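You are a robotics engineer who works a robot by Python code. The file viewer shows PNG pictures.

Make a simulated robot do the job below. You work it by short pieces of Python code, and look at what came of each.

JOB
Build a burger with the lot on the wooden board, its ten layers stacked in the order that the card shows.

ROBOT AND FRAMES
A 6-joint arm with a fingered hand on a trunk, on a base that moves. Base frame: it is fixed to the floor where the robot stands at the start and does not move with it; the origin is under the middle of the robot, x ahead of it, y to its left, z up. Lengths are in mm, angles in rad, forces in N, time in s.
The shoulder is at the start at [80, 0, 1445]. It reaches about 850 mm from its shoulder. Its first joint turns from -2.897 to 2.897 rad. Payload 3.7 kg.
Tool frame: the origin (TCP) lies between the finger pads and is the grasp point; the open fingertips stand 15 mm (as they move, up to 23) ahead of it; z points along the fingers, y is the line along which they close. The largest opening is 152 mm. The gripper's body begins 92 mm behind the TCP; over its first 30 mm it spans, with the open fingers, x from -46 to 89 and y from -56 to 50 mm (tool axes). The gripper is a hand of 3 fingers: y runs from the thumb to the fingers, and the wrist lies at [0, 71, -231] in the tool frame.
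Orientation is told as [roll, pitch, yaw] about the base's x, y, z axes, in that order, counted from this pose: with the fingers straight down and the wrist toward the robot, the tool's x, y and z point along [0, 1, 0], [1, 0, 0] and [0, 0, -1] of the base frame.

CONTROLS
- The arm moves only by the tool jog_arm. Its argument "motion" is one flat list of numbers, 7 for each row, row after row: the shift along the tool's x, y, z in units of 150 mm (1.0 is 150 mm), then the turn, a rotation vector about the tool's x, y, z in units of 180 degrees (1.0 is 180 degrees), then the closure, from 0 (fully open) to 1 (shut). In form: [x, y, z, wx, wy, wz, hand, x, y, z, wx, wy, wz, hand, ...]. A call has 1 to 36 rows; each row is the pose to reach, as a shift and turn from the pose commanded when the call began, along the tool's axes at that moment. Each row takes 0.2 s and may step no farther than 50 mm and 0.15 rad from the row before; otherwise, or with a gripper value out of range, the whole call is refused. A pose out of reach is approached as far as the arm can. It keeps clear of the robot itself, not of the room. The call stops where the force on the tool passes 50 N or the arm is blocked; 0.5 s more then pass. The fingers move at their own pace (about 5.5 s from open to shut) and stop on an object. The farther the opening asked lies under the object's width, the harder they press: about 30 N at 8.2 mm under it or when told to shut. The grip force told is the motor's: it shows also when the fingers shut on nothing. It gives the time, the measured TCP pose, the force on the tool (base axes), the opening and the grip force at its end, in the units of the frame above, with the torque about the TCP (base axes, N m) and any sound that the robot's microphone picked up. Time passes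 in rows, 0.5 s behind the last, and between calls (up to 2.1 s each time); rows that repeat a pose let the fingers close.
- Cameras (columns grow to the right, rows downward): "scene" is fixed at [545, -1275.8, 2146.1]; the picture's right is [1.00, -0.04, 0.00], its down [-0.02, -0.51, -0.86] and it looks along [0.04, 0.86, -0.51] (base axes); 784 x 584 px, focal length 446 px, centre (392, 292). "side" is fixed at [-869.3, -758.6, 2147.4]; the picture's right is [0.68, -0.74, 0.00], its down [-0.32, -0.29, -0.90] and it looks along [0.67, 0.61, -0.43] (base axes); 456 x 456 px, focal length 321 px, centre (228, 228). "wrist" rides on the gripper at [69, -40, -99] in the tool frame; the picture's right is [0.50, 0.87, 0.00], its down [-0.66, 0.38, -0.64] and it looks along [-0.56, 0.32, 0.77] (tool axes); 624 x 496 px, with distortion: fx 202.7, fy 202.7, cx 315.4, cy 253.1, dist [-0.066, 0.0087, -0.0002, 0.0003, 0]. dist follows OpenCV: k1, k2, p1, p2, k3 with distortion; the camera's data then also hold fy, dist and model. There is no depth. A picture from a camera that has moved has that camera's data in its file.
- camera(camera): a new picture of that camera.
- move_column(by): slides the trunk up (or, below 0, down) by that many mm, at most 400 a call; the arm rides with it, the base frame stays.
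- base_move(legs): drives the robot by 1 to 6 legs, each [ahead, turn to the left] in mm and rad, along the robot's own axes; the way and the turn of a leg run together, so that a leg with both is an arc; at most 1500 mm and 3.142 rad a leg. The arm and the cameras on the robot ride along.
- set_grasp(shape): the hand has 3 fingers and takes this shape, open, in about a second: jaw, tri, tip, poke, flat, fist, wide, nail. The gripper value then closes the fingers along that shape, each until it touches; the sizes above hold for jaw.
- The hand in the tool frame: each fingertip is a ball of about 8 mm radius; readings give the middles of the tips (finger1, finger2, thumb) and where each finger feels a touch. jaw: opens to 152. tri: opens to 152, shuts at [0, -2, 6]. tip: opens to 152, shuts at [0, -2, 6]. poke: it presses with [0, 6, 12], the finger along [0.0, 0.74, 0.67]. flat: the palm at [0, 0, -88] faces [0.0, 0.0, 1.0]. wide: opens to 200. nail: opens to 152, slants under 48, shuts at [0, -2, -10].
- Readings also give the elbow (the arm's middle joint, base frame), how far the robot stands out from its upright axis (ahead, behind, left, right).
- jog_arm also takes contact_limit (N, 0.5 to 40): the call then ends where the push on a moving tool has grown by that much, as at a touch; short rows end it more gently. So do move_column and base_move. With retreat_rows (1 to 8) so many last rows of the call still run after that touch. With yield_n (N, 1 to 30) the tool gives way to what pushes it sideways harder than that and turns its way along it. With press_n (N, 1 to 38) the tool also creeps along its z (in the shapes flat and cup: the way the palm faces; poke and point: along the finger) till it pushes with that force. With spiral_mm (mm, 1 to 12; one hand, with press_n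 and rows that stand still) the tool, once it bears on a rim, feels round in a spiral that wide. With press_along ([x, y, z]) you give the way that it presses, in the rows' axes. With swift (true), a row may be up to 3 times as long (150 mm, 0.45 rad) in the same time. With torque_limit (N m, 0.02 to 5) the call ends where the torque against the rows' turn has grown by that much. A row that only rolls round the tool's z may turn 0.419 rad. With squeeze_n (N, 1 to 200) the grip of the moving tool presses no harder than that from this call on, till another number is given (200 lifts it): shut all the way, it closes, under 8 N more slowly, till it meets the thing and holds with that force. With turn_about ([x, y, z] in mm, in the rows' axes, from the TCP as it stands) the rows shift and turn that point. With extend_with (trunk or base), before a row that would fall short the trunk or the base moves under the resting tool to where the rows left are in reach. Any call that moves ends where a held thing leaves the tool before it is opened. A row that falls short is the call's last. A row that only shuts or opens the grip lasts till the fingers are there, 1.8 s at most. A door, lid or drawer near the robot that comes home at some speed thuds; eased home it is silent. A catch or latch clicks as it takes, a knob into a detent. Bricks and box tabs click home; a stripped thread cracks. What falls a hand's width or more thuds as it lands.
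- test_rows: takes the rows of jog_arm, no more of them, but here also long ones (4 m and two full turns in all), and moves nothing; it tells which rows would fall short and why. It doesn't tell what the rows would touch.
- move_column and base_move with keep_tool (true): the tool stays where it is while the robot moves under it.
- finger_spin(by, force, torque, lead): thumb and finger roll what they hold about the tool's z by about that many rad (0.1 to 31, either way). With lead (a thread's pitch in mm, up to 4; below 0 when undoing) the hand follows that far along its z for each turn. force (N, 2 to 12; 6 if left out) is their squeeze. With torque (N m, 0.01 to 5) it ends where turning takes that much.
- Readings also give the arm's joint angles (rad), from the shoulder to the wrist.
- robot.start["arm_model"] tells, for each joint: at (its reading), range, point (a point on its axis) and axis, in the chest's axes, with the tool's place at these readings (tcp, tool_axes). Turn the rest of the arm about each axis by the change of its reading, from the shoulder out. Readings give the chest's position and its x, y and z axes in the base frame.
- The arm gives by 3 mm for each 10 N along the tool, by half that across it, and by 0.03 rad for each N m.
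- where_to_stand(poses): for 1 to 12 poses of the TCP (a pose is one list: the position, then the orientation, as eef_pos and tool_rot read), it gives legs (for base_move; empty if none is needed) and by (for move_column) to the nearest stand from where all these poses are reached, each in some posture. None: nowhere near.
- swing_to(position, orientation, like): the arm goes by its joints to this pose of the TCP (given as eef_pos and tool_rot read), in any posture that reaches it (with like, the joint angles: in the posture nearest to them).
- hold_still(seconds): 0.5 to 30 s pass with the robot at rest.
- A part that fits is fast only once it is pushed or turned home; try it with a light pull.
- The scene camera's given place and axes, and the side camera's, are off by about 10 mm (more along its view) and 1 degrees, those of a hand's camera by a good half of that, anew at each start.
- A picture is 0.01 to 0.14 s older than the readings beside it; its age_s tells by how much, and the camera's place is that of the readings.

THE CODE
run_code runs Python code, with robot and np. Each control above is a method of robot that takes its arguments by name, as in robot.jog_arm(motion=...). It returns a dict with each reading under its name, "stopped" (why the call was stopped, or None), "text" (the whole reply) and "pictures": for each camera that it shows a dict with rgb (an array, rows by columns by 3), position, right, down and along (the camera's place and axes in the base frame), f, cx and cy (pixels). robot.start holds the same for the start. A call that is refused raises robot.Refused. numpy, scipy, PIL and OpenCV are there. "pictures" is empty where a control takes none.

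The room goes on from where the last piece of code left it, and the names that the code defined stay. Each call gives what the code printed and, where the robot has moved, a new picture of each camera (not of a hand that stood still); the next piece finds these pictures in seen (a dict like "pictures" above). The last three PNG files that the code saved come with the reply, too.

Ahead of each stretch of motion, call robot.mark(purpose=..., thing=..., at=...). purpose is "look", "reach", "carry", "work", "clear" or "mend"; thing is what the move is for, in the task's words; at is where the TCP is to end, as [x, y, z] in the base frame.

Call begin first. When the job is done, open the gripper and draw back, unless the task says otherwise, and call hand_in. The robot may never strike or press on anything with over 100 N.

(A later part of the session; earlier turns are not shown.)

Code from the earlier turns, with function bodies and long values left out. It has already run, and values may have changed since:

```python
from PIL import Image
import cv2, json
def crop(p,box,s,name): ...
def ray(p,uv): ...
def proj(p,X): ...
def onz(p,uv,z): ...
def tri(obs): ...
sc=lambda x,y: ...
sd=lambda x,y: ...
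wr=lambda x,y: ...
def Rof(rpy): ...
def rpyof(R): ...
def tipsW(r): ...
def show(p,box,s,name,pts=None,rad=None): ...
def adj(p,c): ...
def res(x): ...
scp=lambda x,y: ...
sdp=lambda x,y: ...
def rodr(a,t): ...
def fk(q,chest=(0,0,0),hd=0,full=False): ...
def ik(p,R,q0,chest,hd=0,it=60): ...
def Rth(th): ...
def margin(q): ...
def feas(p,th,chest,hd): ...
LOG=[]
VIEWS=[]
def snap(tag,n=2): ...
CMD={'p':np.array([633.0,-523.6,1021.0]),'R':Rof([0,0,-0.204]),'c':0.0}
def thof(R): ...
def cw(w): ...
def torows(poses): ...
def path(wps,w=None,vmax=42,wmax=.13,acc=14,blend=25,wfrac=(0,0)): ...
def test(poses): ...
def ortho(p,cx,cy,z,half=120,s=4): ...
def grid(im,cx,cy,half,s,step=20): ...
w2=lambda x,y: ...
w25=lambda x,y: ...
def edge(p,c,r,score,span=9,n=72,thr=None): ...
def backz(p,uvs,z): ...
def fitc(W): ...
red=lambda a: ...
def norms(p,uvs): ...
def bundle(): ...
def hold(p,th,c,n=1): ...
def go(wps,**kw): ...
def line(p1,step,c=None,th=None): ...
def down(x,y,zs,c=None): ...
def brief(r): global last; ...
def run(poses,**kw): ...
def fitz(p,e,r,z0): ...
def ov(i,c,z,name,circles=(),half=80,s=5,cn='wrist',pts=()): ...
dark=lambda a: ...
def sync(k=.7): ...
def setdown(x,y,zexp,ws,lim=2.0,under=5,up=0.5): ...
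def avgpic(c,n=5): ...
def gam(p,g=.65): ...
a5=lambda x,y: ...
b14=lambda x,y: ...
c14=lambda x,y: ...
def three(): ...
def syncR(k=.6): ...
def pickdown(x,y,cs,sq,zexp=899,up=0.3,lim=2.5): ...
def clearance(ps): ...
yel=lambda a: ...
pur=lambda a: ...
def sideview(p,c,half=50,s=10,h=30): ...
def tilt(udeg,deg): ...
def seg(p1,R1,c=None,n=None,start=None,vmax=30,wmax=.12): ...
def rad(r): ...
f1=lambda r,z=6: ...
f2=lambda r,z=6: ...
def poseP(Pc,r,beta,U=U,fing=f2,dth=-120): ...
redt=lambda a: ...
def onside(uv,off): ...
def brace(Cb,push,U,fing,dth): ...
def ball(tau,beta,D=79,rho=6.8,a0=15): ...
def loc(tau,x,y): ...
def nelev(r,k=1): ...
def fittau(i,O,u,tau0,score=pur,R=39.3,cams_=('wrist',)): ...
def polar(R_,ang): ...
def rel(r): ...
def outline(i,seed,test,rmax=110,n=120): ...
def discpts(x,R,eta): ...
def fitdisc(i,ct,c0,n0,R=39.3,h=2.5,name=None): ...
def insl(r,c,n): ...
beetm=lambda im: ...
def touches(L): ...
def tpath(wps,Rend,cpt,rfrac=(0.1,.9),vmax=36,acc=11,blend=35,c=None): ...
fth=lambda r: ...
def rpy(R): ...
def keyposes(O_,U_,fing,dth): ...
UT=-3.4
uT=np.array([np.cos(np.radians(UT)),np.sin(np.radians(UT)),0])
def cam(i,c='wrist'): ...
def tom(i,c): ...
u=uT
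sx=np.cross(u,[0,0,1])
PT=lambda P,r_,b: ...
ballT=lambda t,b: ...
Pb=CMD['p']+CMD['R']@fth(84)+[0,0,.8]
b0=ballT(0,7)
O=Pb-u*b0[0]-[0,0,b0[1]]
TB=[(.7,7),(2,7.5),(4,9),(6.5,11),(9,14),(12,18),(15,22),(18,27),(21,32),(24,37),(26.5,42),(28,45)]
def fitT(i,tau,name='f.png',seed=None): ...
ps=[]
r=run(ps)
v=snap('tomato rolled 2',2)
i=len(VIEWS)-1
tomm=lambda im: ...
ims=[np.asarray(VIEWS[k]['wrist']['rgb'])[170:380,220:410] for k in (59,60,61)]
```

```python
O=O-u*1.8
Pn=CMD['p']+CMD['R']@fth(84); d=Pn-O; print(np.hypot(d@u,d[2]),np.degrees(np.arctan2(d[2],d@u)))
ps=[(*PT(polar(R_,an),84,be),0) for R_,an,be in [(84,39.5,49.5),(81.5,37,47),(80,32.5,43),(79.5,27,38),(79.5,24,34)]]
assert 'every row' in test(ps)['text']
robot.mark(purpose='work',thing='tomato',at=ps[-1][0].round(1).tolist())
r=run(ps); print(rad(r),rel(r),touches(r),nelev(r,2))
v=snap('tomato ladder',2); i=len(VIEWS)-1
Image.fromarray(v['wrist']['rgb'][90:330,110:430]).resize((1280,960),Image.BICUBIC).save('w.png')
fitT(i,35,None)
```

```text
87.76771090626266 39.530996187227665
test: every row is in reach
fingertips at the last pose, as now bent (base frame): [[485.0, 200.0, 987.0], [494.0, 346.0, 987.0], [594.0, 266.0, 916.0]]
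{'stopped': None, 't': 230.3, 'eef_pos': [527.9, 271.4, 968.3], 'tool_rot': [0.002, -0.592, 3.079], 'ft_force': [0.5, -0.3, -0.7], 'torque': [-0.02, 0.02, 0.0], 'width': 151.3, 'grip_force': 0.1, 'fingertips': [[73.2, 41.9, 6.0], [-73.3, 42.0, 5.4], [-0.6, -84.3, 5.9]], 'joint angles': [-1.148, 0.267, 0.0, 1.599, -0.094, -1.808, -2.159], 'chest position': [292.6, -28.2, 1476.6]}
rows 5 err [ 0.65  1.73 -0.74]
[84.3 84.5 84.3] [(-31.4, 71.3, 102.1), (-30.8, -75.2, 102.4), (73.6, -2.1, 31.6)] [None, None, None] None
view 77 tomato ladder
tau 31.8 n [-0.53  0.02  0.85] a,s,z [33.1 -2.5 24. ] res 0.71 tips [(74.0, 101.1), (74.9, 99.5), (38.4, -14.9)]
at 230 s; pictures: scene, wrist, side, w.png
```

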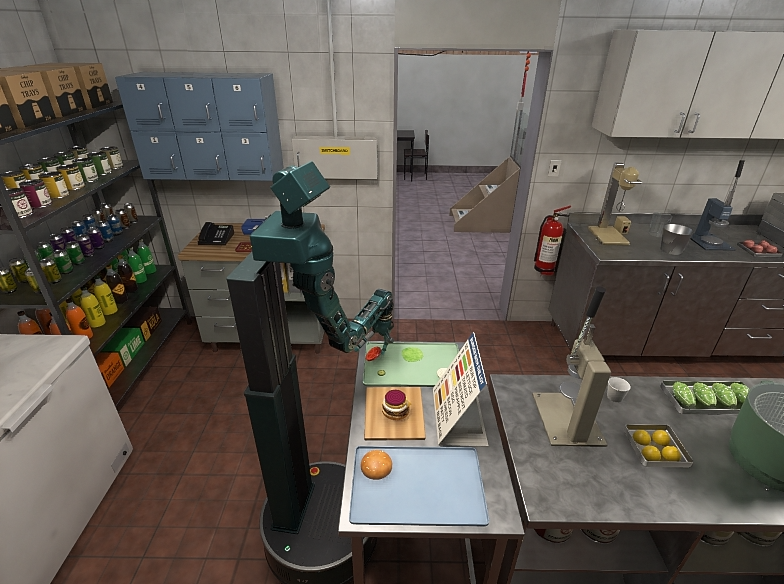

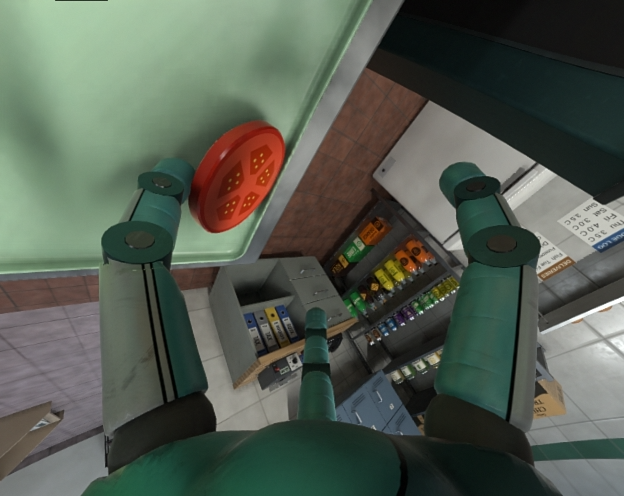

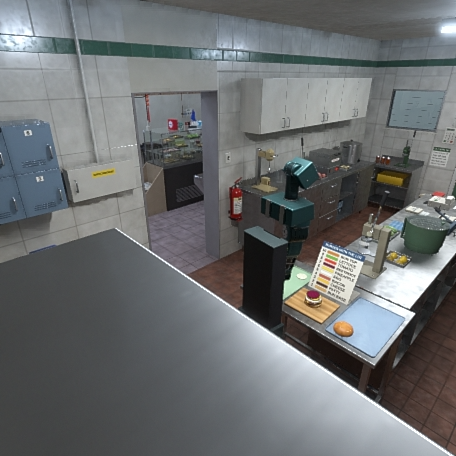

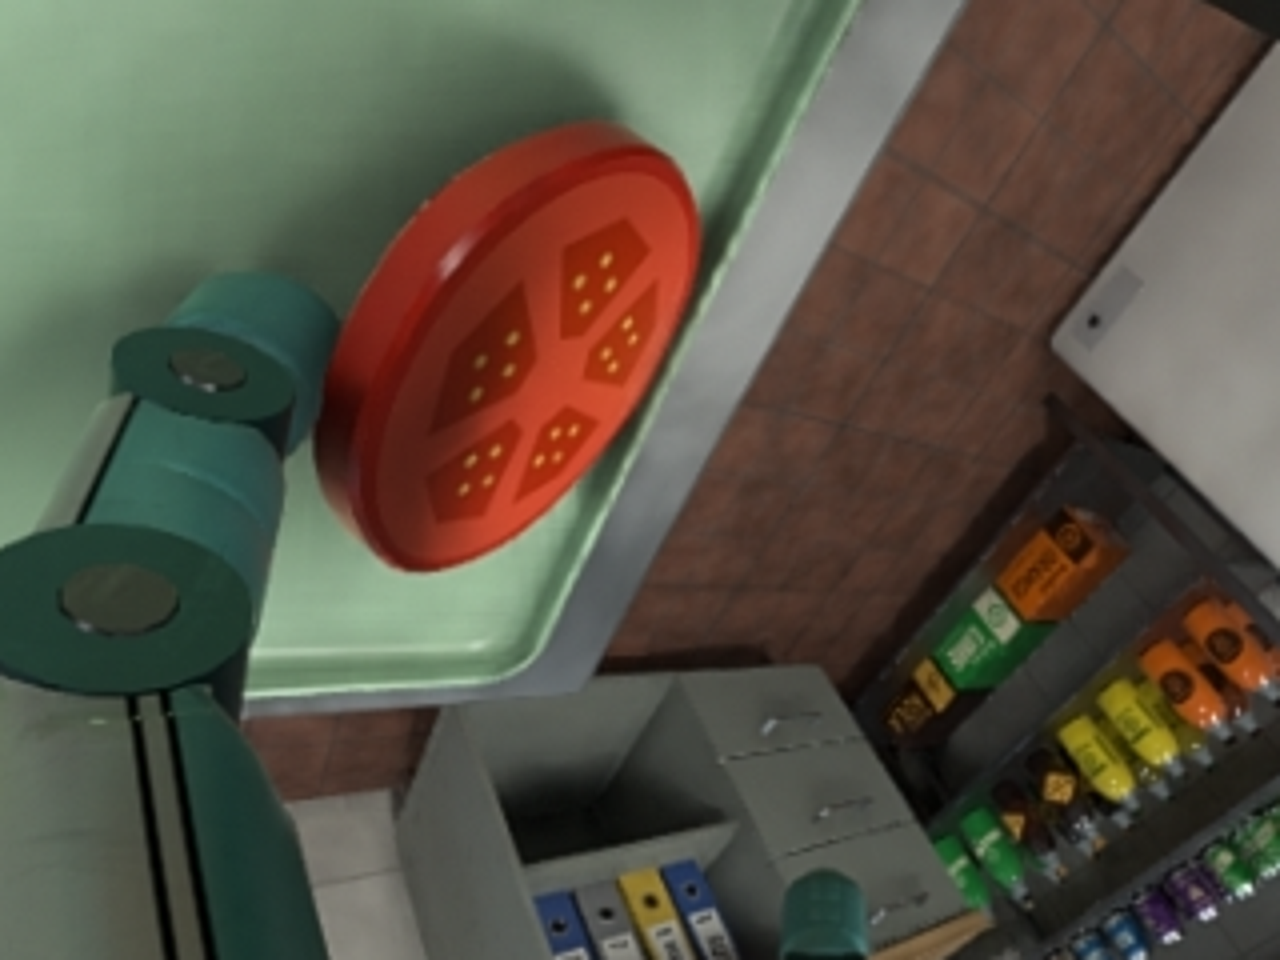

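```python
CMD['p']=CMD['p']+[.5,1.7,-.7]; O=O-u*1.7+sx*(-2.3); O[2]=884.35
N=16; ps=[]
for k in range(1,N+1):
    f=k/N; r_=84+(47.5-84)*f; wl=152+(79-152)*min(1,(k+1)/N)
    ps.append((*PT(polar(np.interp(f,[0,.2,1],[79.5,76.5,76]),np.interp(f,[0,1],[24,27.5])),r_,34+(9-34)*f),cw(wl)))
ps+=[(*PT(polar(R_,an),47.5,be),cw(79)) for R_,an,be in [(77,27.5,5),(78.5,27.3,0),(80.5,27,-5),(82,26.5,-9)]]
assert 'every row' in test(ps)['text']
robot.mark(purpose='reach',thing='tomato',at=PT(polar(84,24.7),47.5,-20)[0].round(1).tolist())
r=run(ps); print(rad(r),rel(r),touches(r),nelev(r,2))
v=snap('tomato ladder 2',2); i=len(VIEWS)-1
Image.fromarray(v['wrist']['rgb'][120:360,150:470]).resize((1280,960),Image.BICUBIC).save('w.png')
c,n=fitT(i,33)
```

```text
test: every row is in reach
fingertips at the last pose, as now bent (base frame): [[500.0, 199.0, 907.0], [508.0, 345.0, 907.0], [628.0, 265.0, 927.0]]
{'stopped': None, 't': 234.7, 'eef_pos': [545.0, 271.1, 918.5], 'tool_rot': [-0.001, 0.155, 3.079], 'ft_force': [0.9, -0.2, 0.1], 'torque': [0.0, 0.02, -0.02], 'width': 79.1, 'grip_force': 0.0, 'fingertips': [[40.8, 25.1, 5.4], [-41.0, 23.6, 5.9], [-0.2, -48.3, 6.1]], 'joint angles': [-1.567, 0.089, 0.0, 1.602, -0.841, -1.543, -1.756], 'chest position': [293.0, -28.1, 1476.6]}
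rows 20 err [ 0.16  0.17 -0.93]
[47.9 47.3 48.3] [(1.6, 40.5, 24.9), (3.4, -41.3, 24.7), (74.3, -0.2, 35.6)] [None, None, None] None
view 78 tomato ladder 2
tau 37.5 n [-0.59  0.14  0.79] a,s,z [34.9  0.4 22. ] res 1.22 tips [(49.1, 17.9), (45.7, 25.5), (39.7, -12.8)]
at 235 s; pictures: scene, wrist, side, w.png, f.png
```

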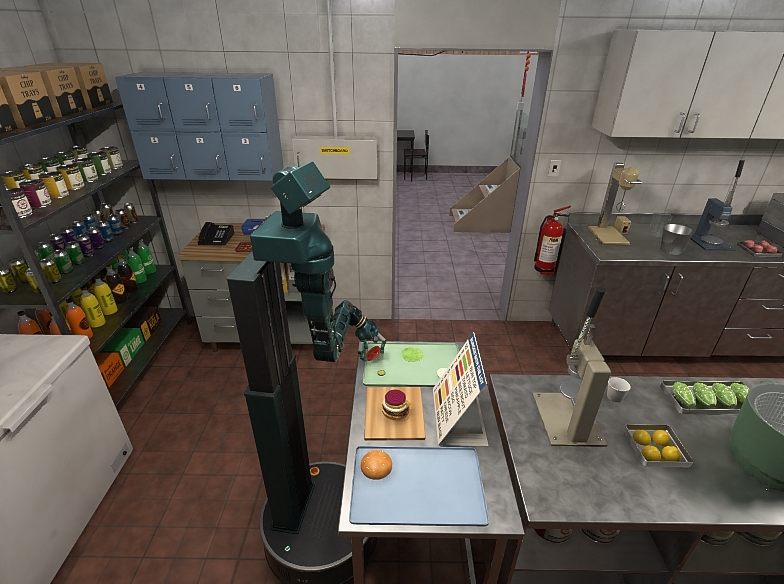

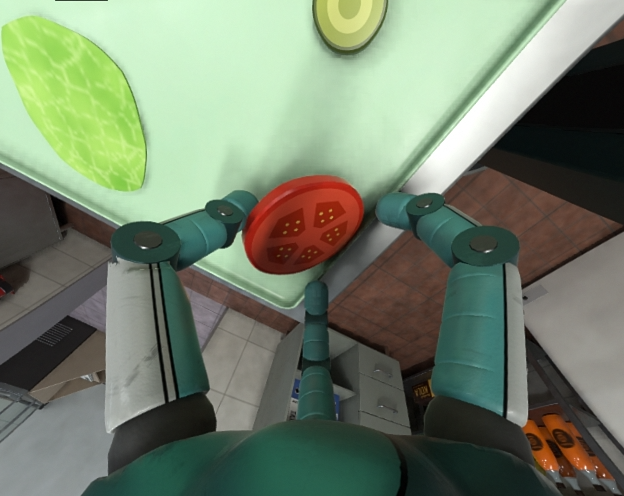

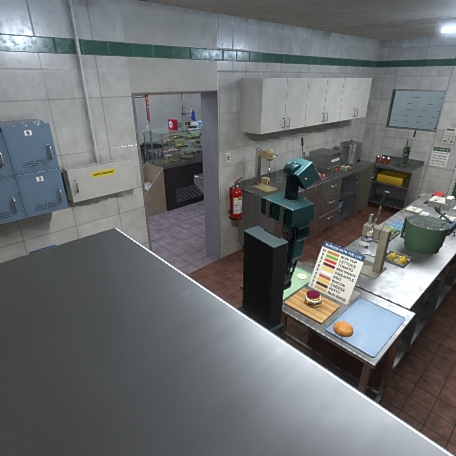

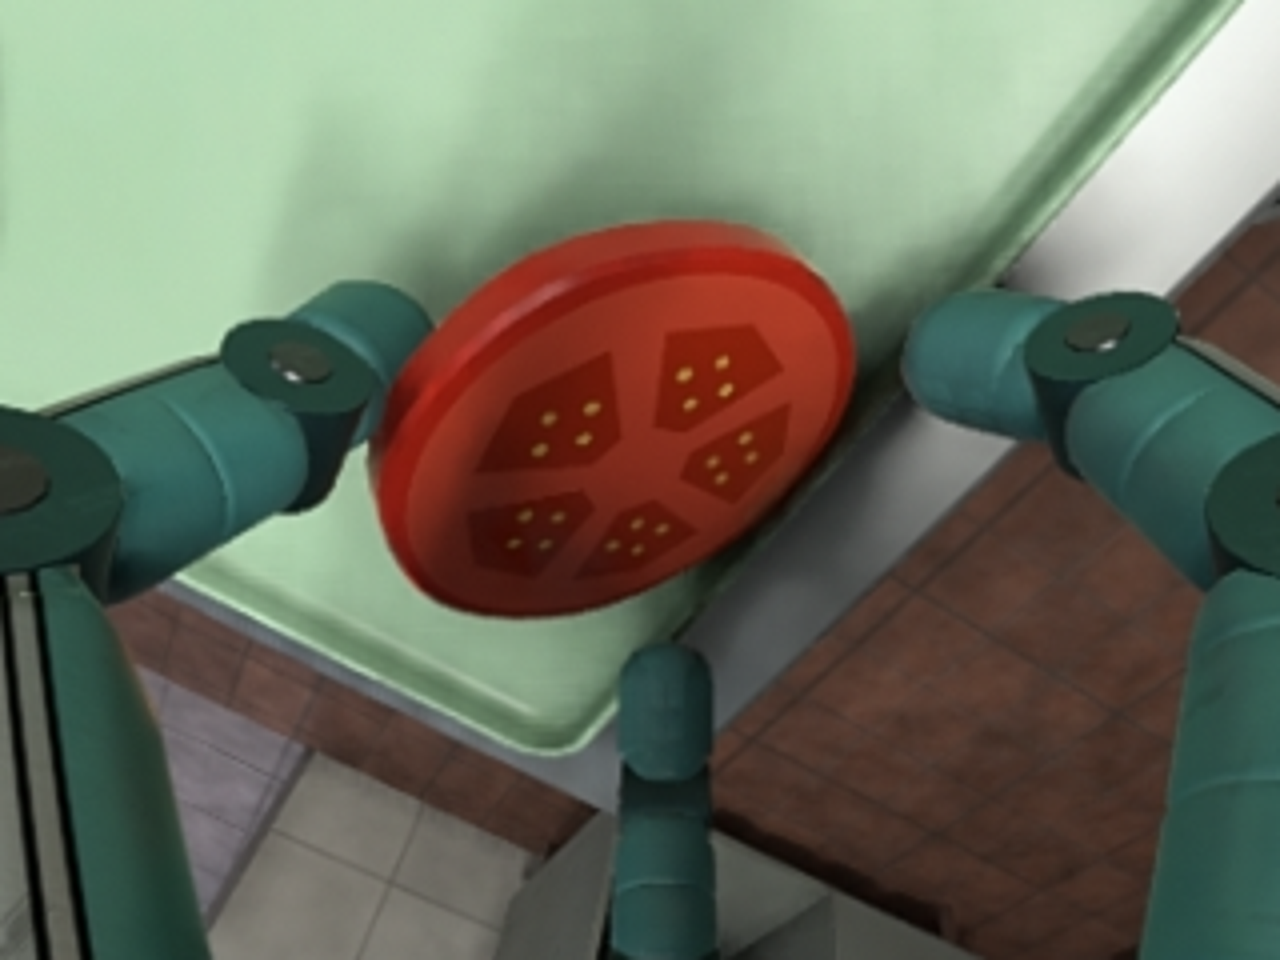

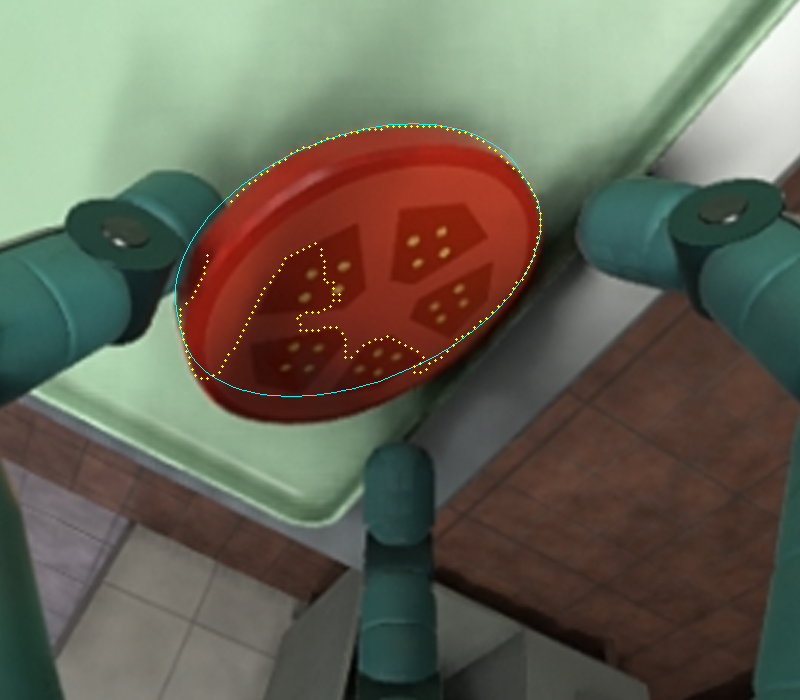

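```python
tomm=lambda im:(im[...,0]>1.35*im[...,1])&(im[...,0]>25)
c,n=fitT(78,33)
Mu=lambda P:np.array([(P-O)@u,(P-O)@sx,P[2]-O[2]]).round(1)
a=ov(78,(540,270),894.3,None,half=75,s=5,pts=list(tipsW(last))+[O+sx*k for k in range(-70,71,10)])
Ob=np.array([689.14,86.65,884.35]); ub=np.array([np.cos(np.radians(86.6)),np.sin(np.radians(86.6)),0])
b=ov(63,(690,100),894.3,None,half=75,s=5,pts=list(tipsW(VIEWS[63]['r']))+[Ob+np.cross(ub,[0,0,1])*k for k in range(-70,71,10)])
Image.fromarray(np.hstack([a,b])).save('o.png')
```

```text
tau 36.0 n [-0.59  0.04  0.81] a,s,z [33.2  0.1 25.3] res 0.39 tips [(48.0, 18.0), (48.0, 17.2), (39.3, -15.9)]
at 235 s; pictures: f.png, o.png
```

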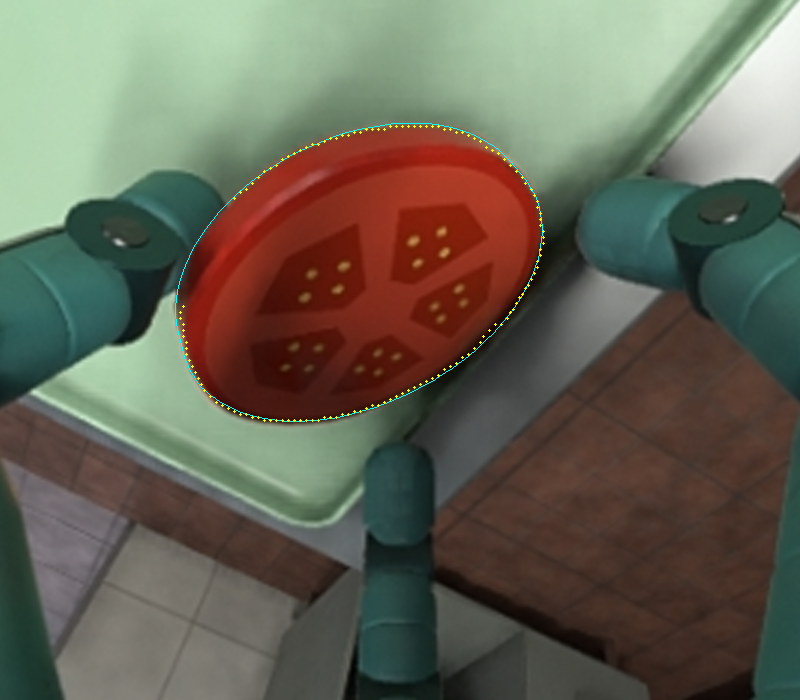

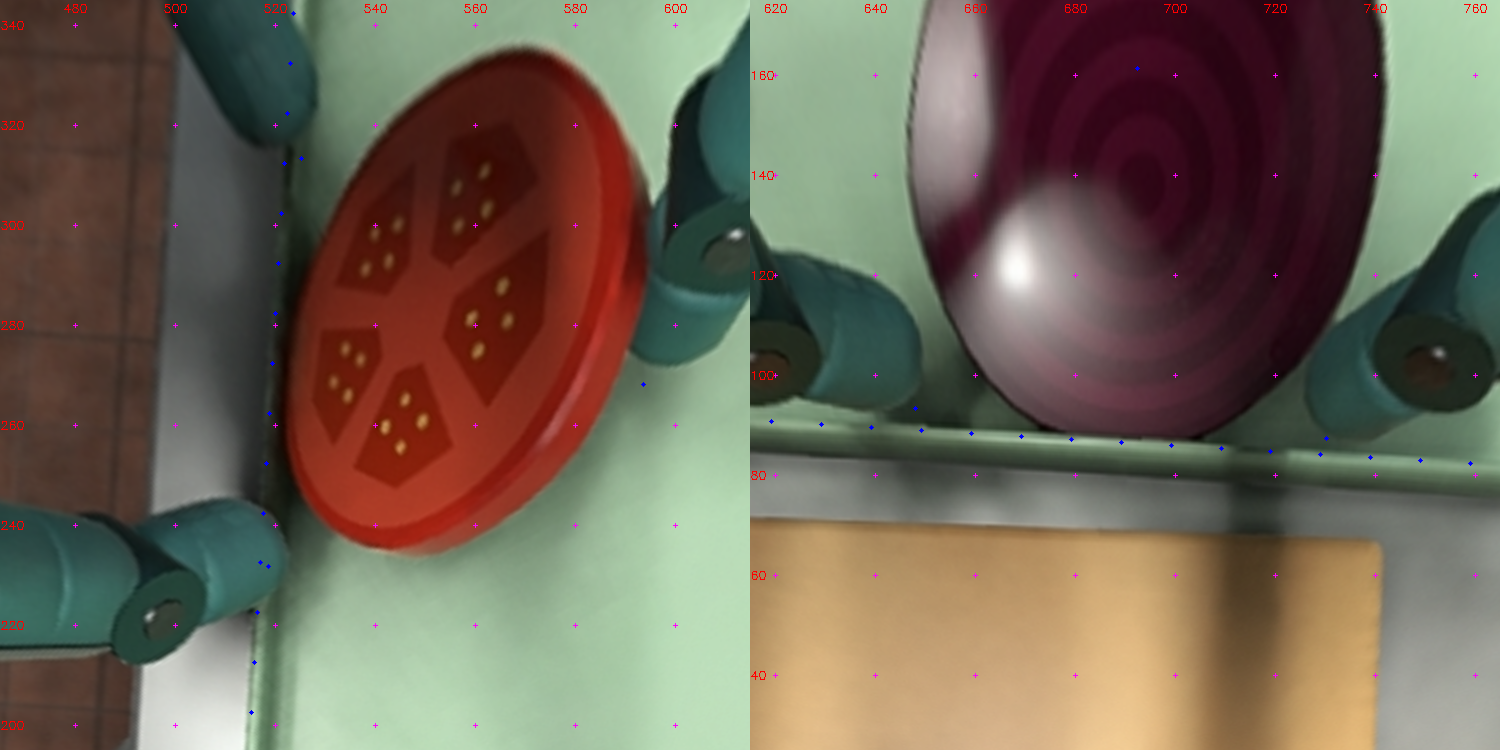

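```python
sync(.5)
ps=[(*PT(polar(R_,an),47.5,be),cw(79)) for R_,an,be in [(83.3,26,-12.5),(84.3,25.3,-16),(85,24.8,-18.5),(85.4,24.5,-20)]]
assert 'every row' in test(ps)['text']
robot.mark(purpose='reach',thing='tomato',at=ps[-1][0].round(1).tolist())
r=run(ps); print(rad(r),rel(r),touches(r),nelev(r,2))
v=snap('tomato fingers down',2); i=len(VIEWS)-1
c,n=fitT(i,33)
```

```text
test: every row is in reach
fingertips at the last pose, as now bent (base frame): [[527.0, 230.0, 896.0], [532.0, 312.0, 896.0], [597.0, 267.0, 921.0]]
{'stopped': None, 't': 235.8, 'eef_pos': [550.7, 270.7, 910.4], 'tool_rot': [0.001, 0.35, 3.082], 'ft_force': [1.2, -0.3, 0.4], 'torque': [-0.02, 0.02, 0.01], 'width': 78.8, 'grip_force': 0.1, 'fingertips': [[40.8, 25.1, 5.4], [-41.7, 22.3, 6.2], [-0.2, -48.3, 6.1]], 'touch': [[42.5, 31.7, 5.5], [-43.0, 32.3, 5.3], None], 'joint angles': [-1.672, 0.087, 0.0, 1.478, -1.047, -1.532, -1.587], 'chest position': [293.3, -28.3, 1476.6]}
rows 4 err [0.38 0.1  1.24]
[47.9 47.3 48.3] [(9.6, 40.7, 12.4), (12.6, -41.8, 12.5), (78.9, -0.3, 36.9)] [(5.1, 0.1), (6.5, -0.9), None] None
view 79 tomato fingers down
tau 33.7 n [-0.55  0.05  0.83] a,s,z [34.9  0.6 24.7] res 0.52 tips [(48.8, 3.1), (49.4, 2.9), (43.3, -14.2)]
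at 236 s; pictures: scene, wrist, side, f.png
```

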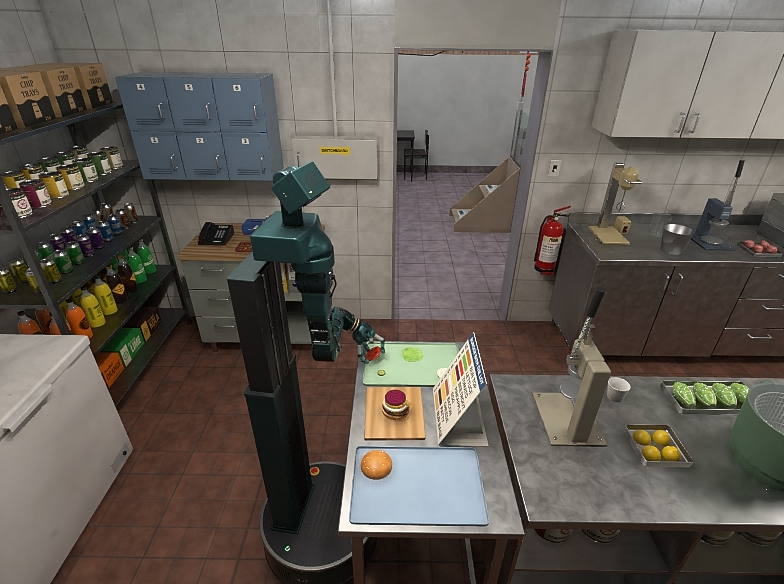

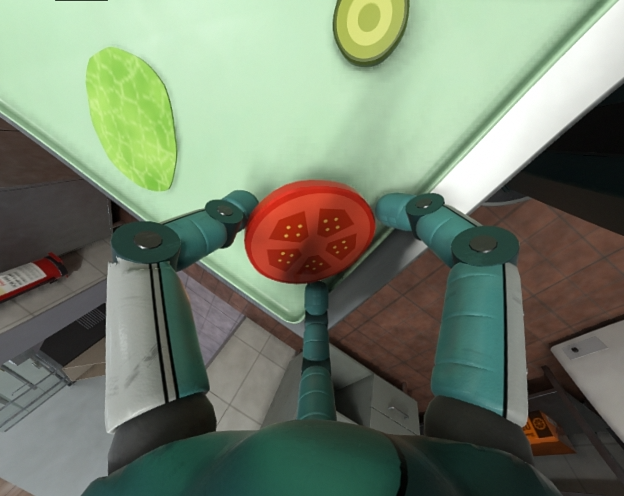

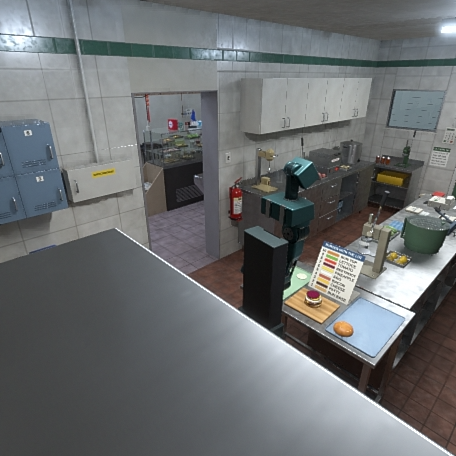

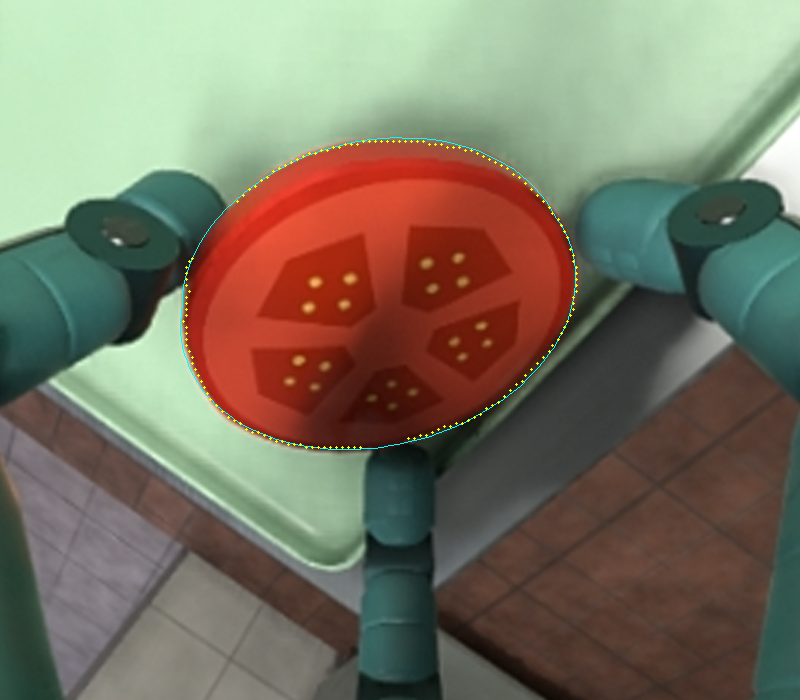

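```python
p0=CMD['p'].copy(); R=CMD['R']
ps=[(p0+u*.9+[0,0,-1.0],R,cw(79))]+[(p0+u*d+[0,0,z],R,cw(68)) for d,z in ((1.3,-1.5),(1.6,-1.7),(1.8,-1.9),(1.9,-2.0),(1.9,-2.0))]
robot.mark(purpose='reach',thing='tomato',at=ps[-1][0].round(1).tolist())
r=run(ps,squeeze_n=3); print(rad(r),rel(r),touches(r))
v=snap('tomato closed',2); i=len(VIEWS)-1
c,n=fitT(i,35)
```

```text
{'stopped': None, 't': 237.5, 'eef_pos': [552.5, 268.9, 908.4], 'tool_rot': [-0.003, 0.346, 3.081], 'ft_force': [1.0, 0.5, 0.6], 'torque': [-0.02, 0.03, 0.0], 'width': 73.0, 'grip_force': 3.6, 'fingertips': [[38.0, 21.8, 6.3], [-37.4, 22.0, 6.8], [0.0, -45.9, 6.5]], 'touch': [[32.1, 18.3, 5.0], [-31.9, 17.0, 5.7], [0.7, -42.5, -6.4]], 'joint angles': [-1.667, 0.086, 0.0, 1.473, -1.044, -1.524, -1.581], 'chest position': [293.1, -28.2, 1476.6]}
rows 6 err [ 0.28 -1.59  1.24]
[43.8 43.4 45.9] [(14.9, 39.5, 10.6), (14.9, -35.9, 10.3), (78.7, 1.6, 33.5)] [(-6.9, -1.3), (-7.2, -1.1), (-3.4, -12.9)]
view 80 tomato closed
tau 32.0 n [-0.53  0.03  0.85] a,s,z [35.7  1.5 24.1] res 0.49 tips [(45.4, -0.4), (44.9, -0.7), (41.4, -14.9)]
at 238 s; pictures: scene, wrist, side, f.png
```

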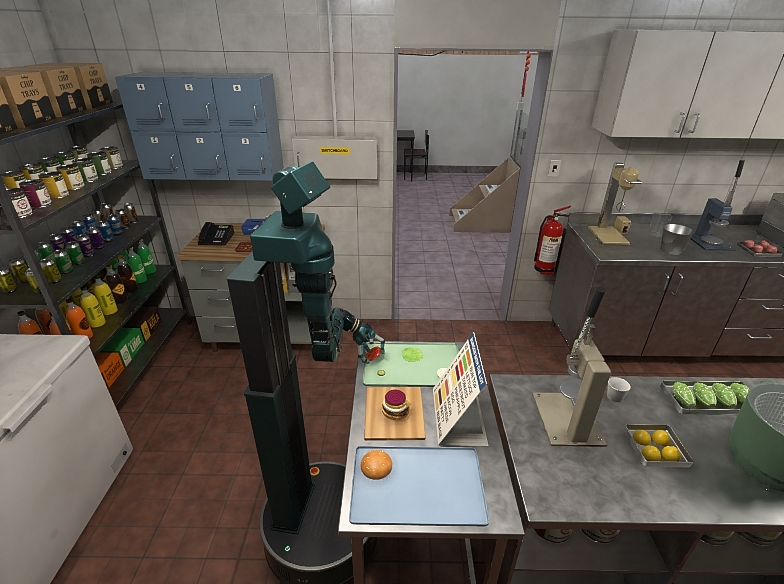

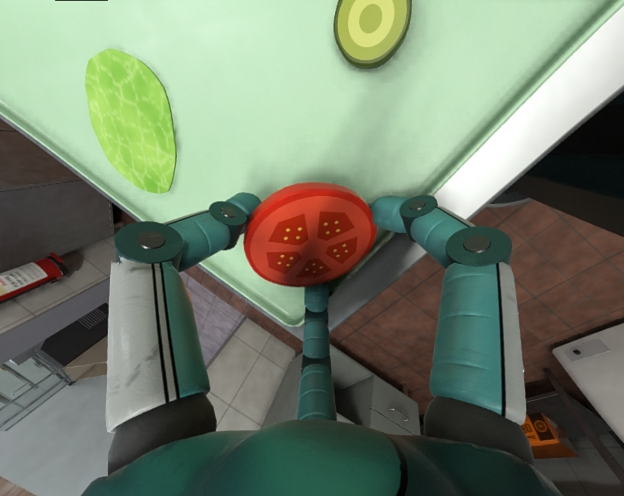

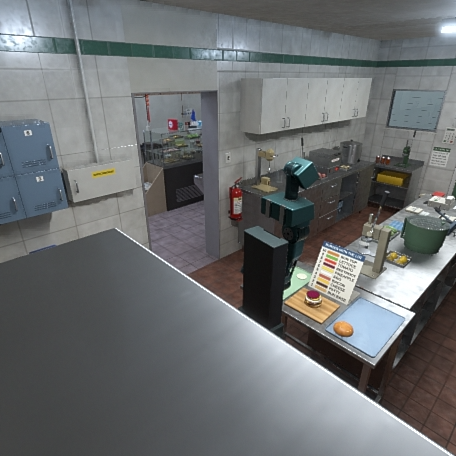

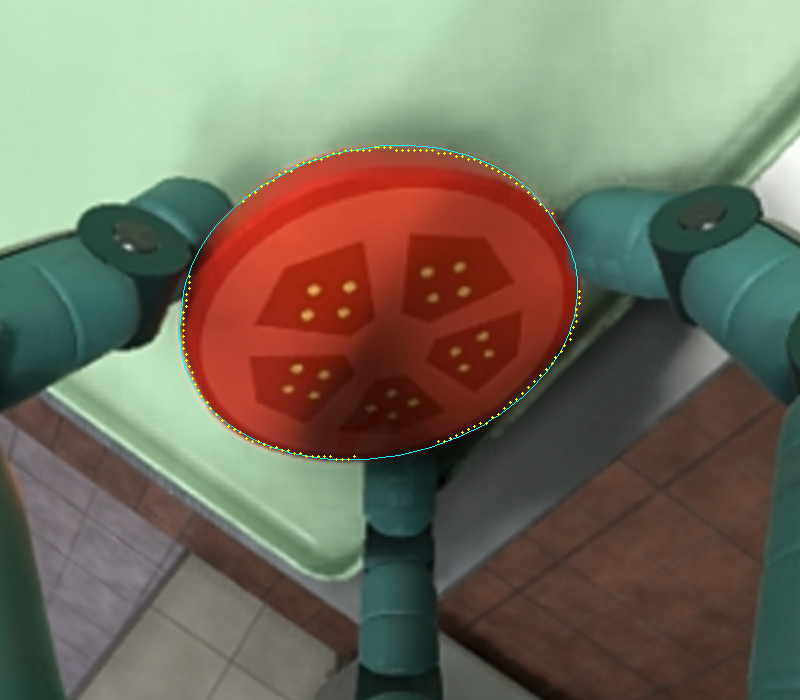

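```python
sync(.5); Rt=Rof(last['tool_rot']); cT=Rt.T@(c-np.array(last['eef_pos'])); nT=Rt.T@n; print(cT,nT)
th=-35; offs=(Rth(th)@cT)[:2]+1.0*np.array([np.cos(np.radians(th)),np.sin(np.radians(th))]); tgt=np.array([633,-57])-offs; print(offs,tgt)
p0=CMD['p'].copy(); R=CMD['R']; lift=[(p0+[0,0,d],R,CMD['c']) for d in (1.5,4,8)]
CMD['p']=lift[-1][0]; ps=lift+tpath([[562,250,965],[600,80,1005],[*tgt,1006],[*tgt,990]],Rth(th),np.zeros(3),rfrac=(.06,.85),vmax=34,acc=8); CMD['p']=p0
t=test(ps); print(len(ps),clearance(ps)); assert 'every row is in reach' in t['text']
robot.mark(purpose='carry',thing='tomato',at=[*tgt.round(1).tolist(),978.5])
r=run(ps); print(touches(r))
v=snap('tomato over stack'); i=len(VIEWS)-1
Image.fromarray(v['wrist']['rgb'][110:350,170:460]).resize((1160,960),Image.BICUBIC).save('w.png')
ov(i,(633,-58),963.5,'o.png',circles=[(633,-55,39.5)]);
```

```text
[-0.05 -2.26  0.72] [-0.    0.21 -0.98]
[ 2.7  -1.83] [630.3  -55.17]
test: every row is in reach
fingertips at the last pose, as now bent (base frame): [[589.0, -74.0, 985.0], [632.0, -13.0, 985.0], [667.0, -82.0, 985.0]]
18 (108.6, 17, 15)
{'stopped': None, 't': 241.6, 'eef_pos': [629.1, -54.1, 991.4], 'tool_rot': [0.006, -0.002, 2.527], 'ft_force': [-0.2, 0.6, 0.4], 'torque': [-0.02, -0.02, -0.01], 'width': 72.9, 'grip_force': 2.9, 'fingertips': [[38.0, 21.8, 6.3], [-37.0, 21.8, 5.8], [0.0, -45.9, 6.5]], 'touch': [[32.0, 18.2, 5.3], [-32.0, 16.5, 5.1], [-0.4, -43.2, -6.2]], 'joint angles': [-0.365, -0.241, 0.0, 2.271, -0.471, -1.503, -2.463], 'chest position': [292.9, -28.2, 1476.6]}
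rows 18 err [-1.2   1.07  1.4 ]
[(-7.0, -1.0), (-6.9, -0.7), (-2.7, -12.7)]
view 81 tomato over stack
at 242 s; pictures: scene, wrist, side, w.png, o.png
```

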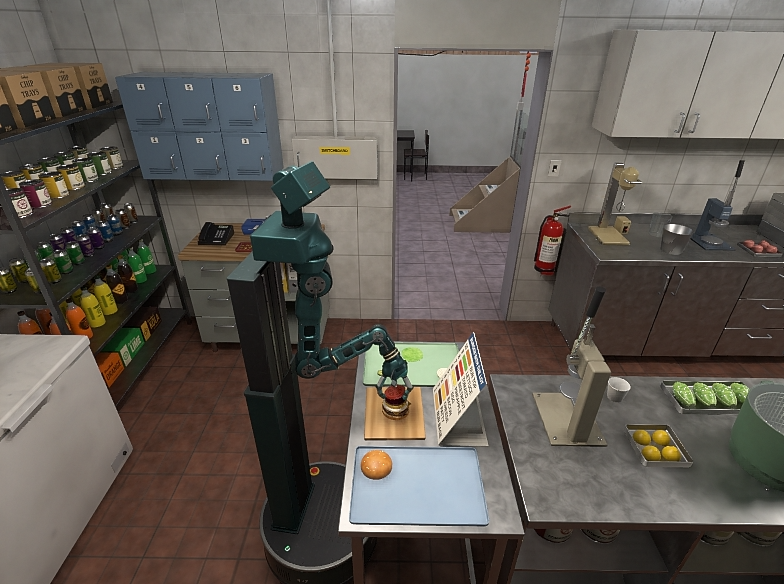

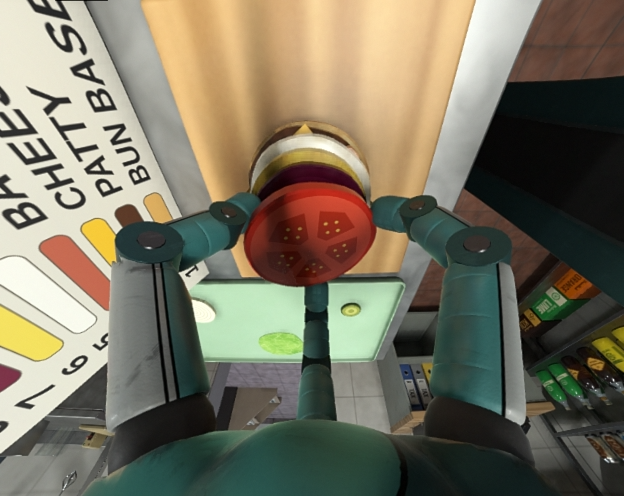

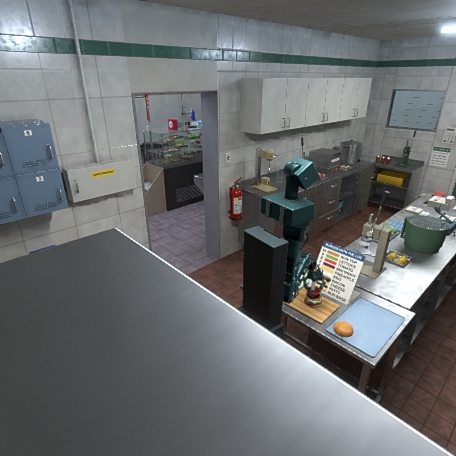

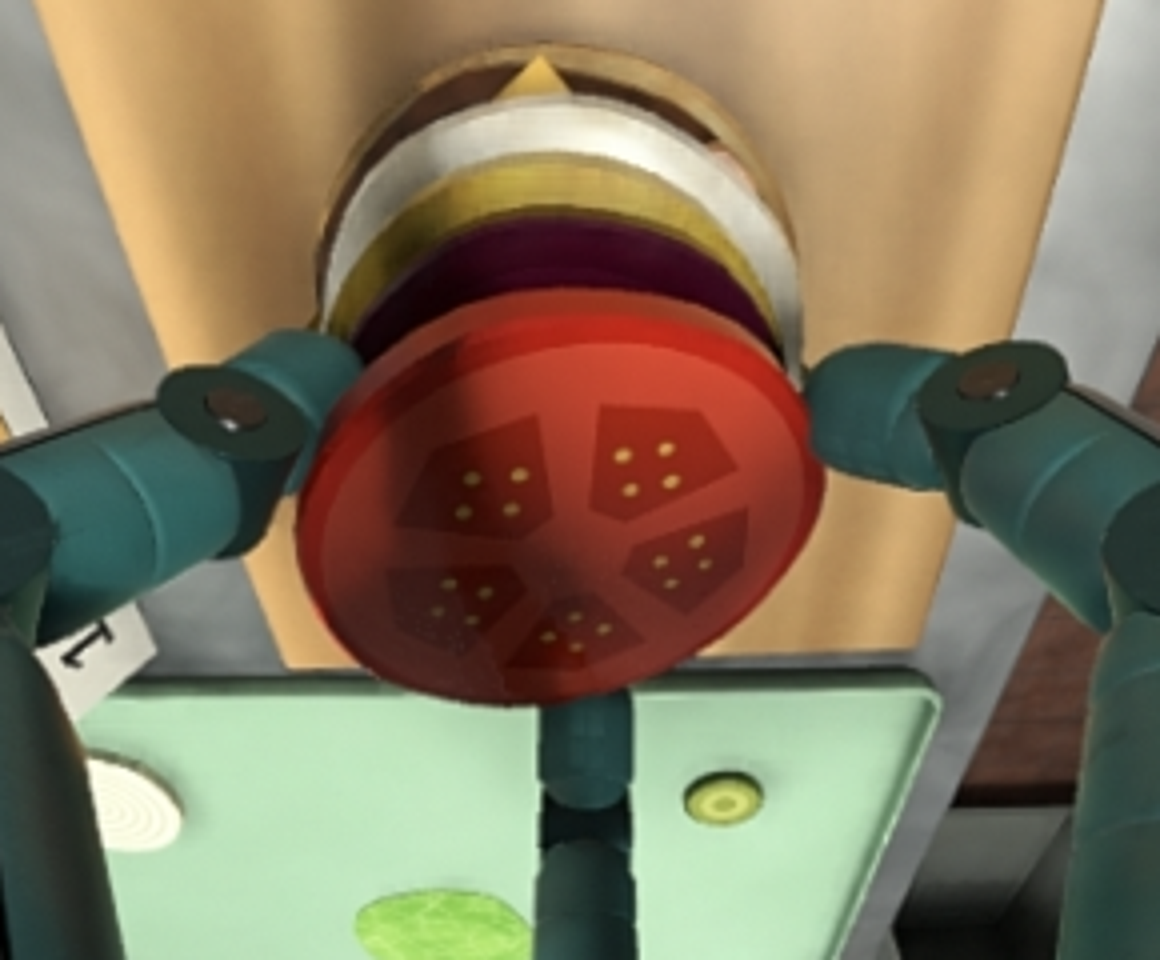

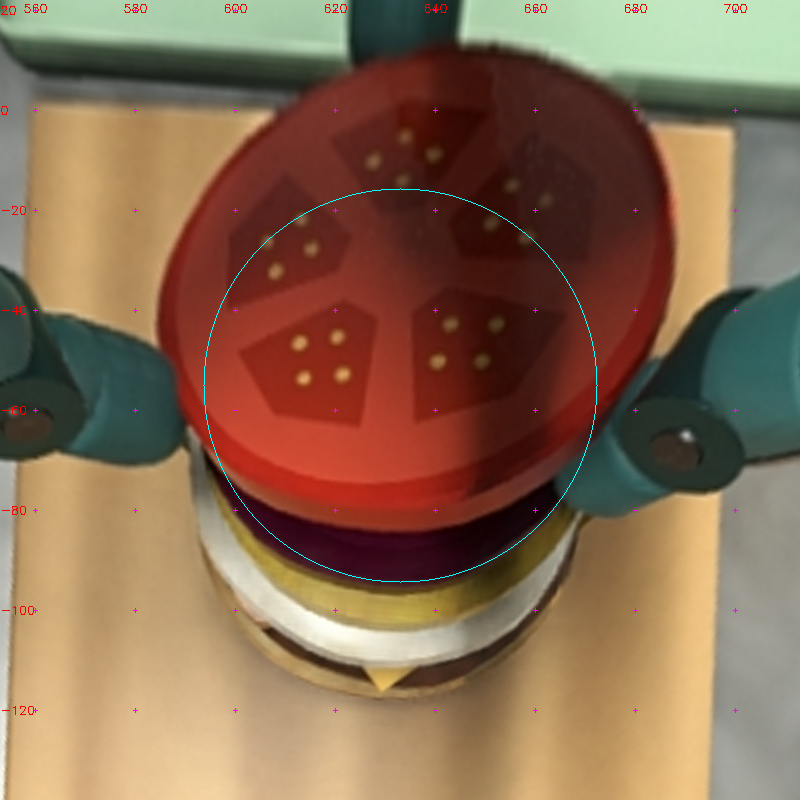

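```python
robot.mark(purpose='carry',thing='tomato',at=[630.5,-56,977])
r=setdown(630.5,-56,977.5,[78,83,88,93,99,104],lim=1.3,under=1.2,up=0.3); print(touches(r))
v=snap('tomato set'); i=len(VIEWS)-1
Image.fromarray(v['wrist']['rgb'][110:350,170:460]).resize((1160,960),Image.BICUBIC).save('w.png')
ov(i,(633,-58),971.5,'o.png',circles=[(633,-57,39.5)]);
```

```text
{'stopped': None, 't': 245.6, 'eef_pos': [629.1, -58.5, 978.1], 'tool_rot': [0.005, -0.002, 2.525], 'ft_force': [0.1, -0.3, -0.5], 'torque': [0.03, -0.02, 0.0], 'width': 101.6, 'grip_force': 0.0, 'fingertips': [[50.7, 29.2, 5.4], [-52.2, 29.6, 6.0], [-0.3, -60.3, 6.0]], 'joint angles': [-0.351, -0.253, 0.0, 2.229, -0.466, -1.449, -2.449], 'a touch in row 7; it went on from row 8': '', 'chest position': [293.0, -28.2, 1476.6]}
rows 12 err [-1.4  -2.5   1.82]
[None, None, None]
view 82 tomato set
at 246 s; pictures: scene, wrist, side, w.png, o.png
```

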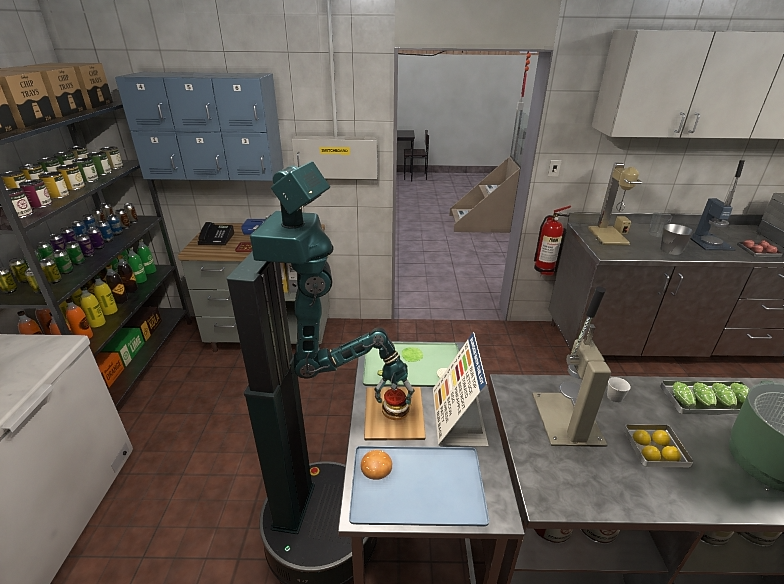

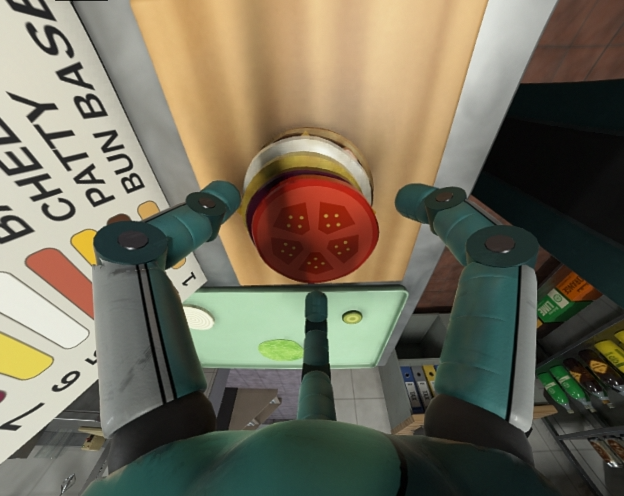

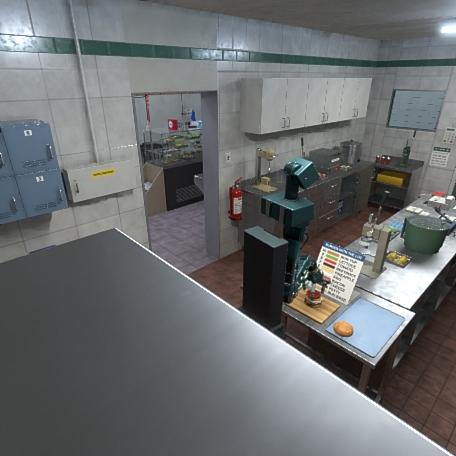

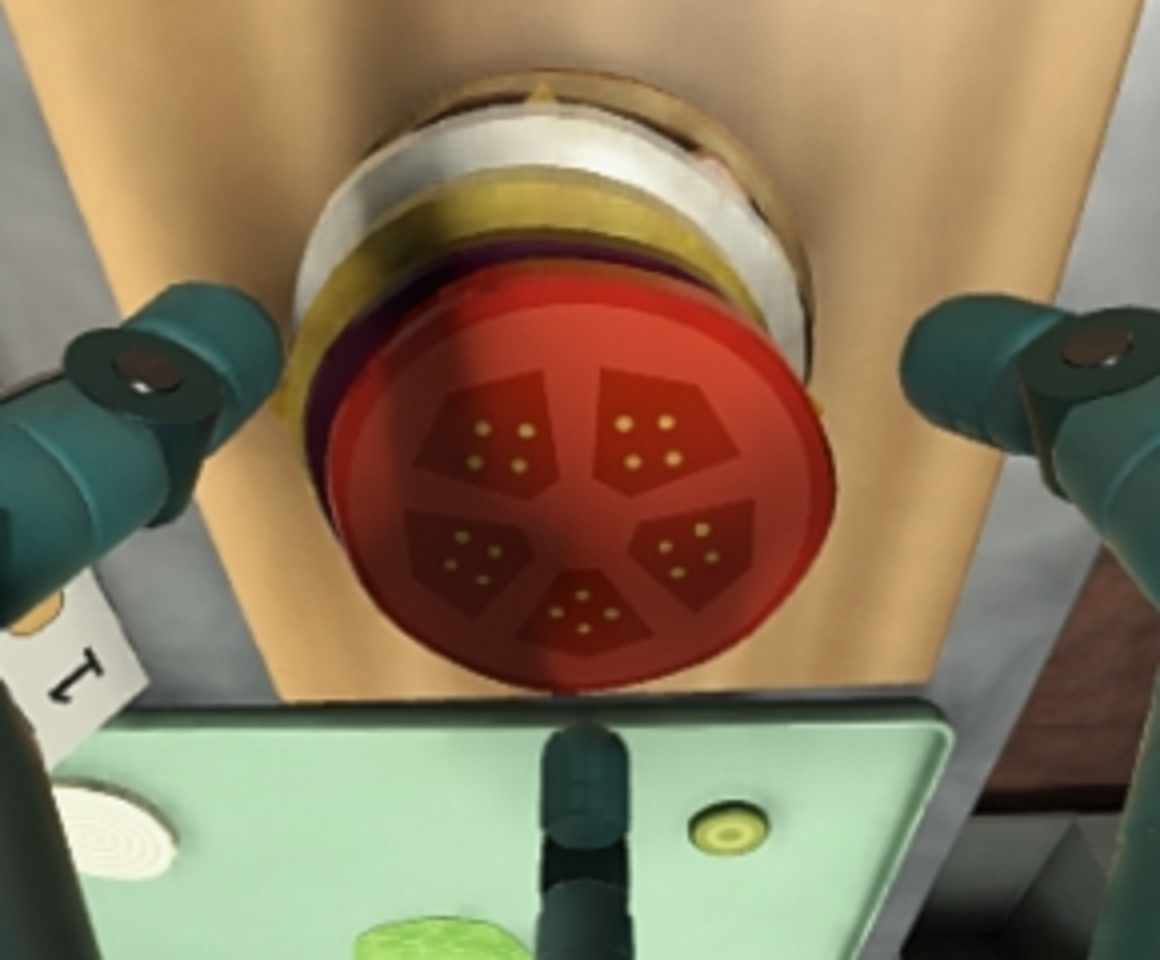

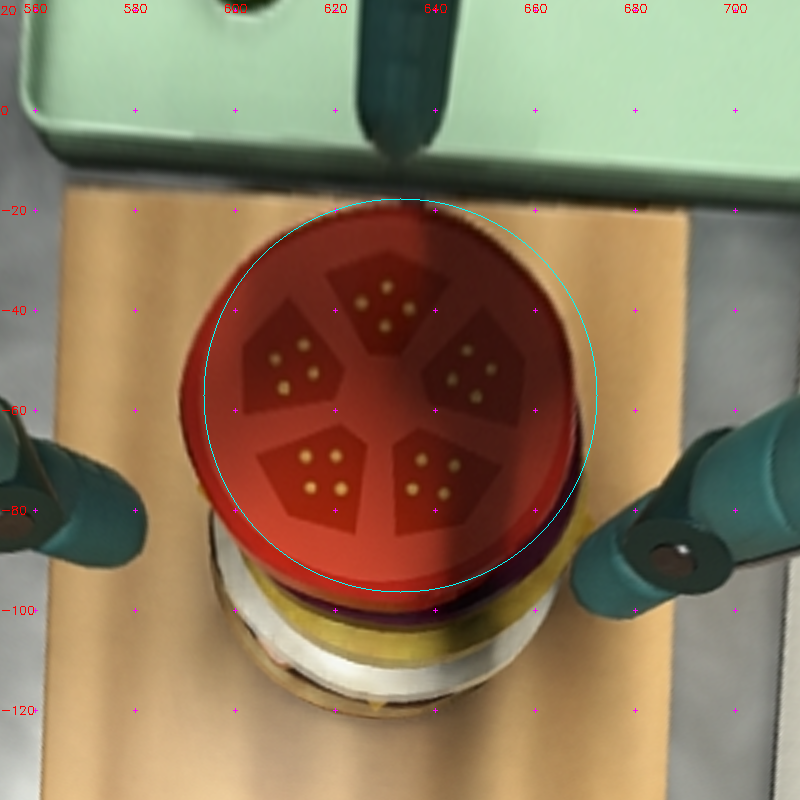

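```python
ims=[]
for i in (71,81,82):
    row=[ov(i,(633,-70),z,None,circles=[(633.3,-59,r_)],half=65,s=4) for z,r_ in ((915,52.5),(943,48.5),(952,42.5))]
    ims.append(np.hstack(row))
Image.fromarray(np.vstack(ims)).save('o.png')
for k in range(0,40): print(k,VIEWS[k]['tag'],end='; ')
```

```text
0 start; 1 after base; 2 after column; 3 above base; 4 grip base; 5 base over board; 6 base down; 7 base released; 8 over patty; 9 grip patty; 10 patty over stack; 11 patty released; 12 over cheese; 13 grip cheese; 14 grip cheese 2; 15 lift cheese; 16 fold cheese; 17 fold cheese; 18 lift cheese; 19 cheese over stack; 20 cheese released; 21 cheese flat; 22 cheese dragged; 23 stack 3; 24 over bacon; 25 grip bacon; 26 grip bacon; 27 lift bacon; 28 bacon over stack; 29 bacon released; 30 over egg; 31 grip egg; 32 lift egg; 33 egg over stack; 34 egg released; 35 over pine; 36 grip pine; 37 pine over stack; 38 pine released; 39 over beet;
at 246 s; pictures: o.png
```

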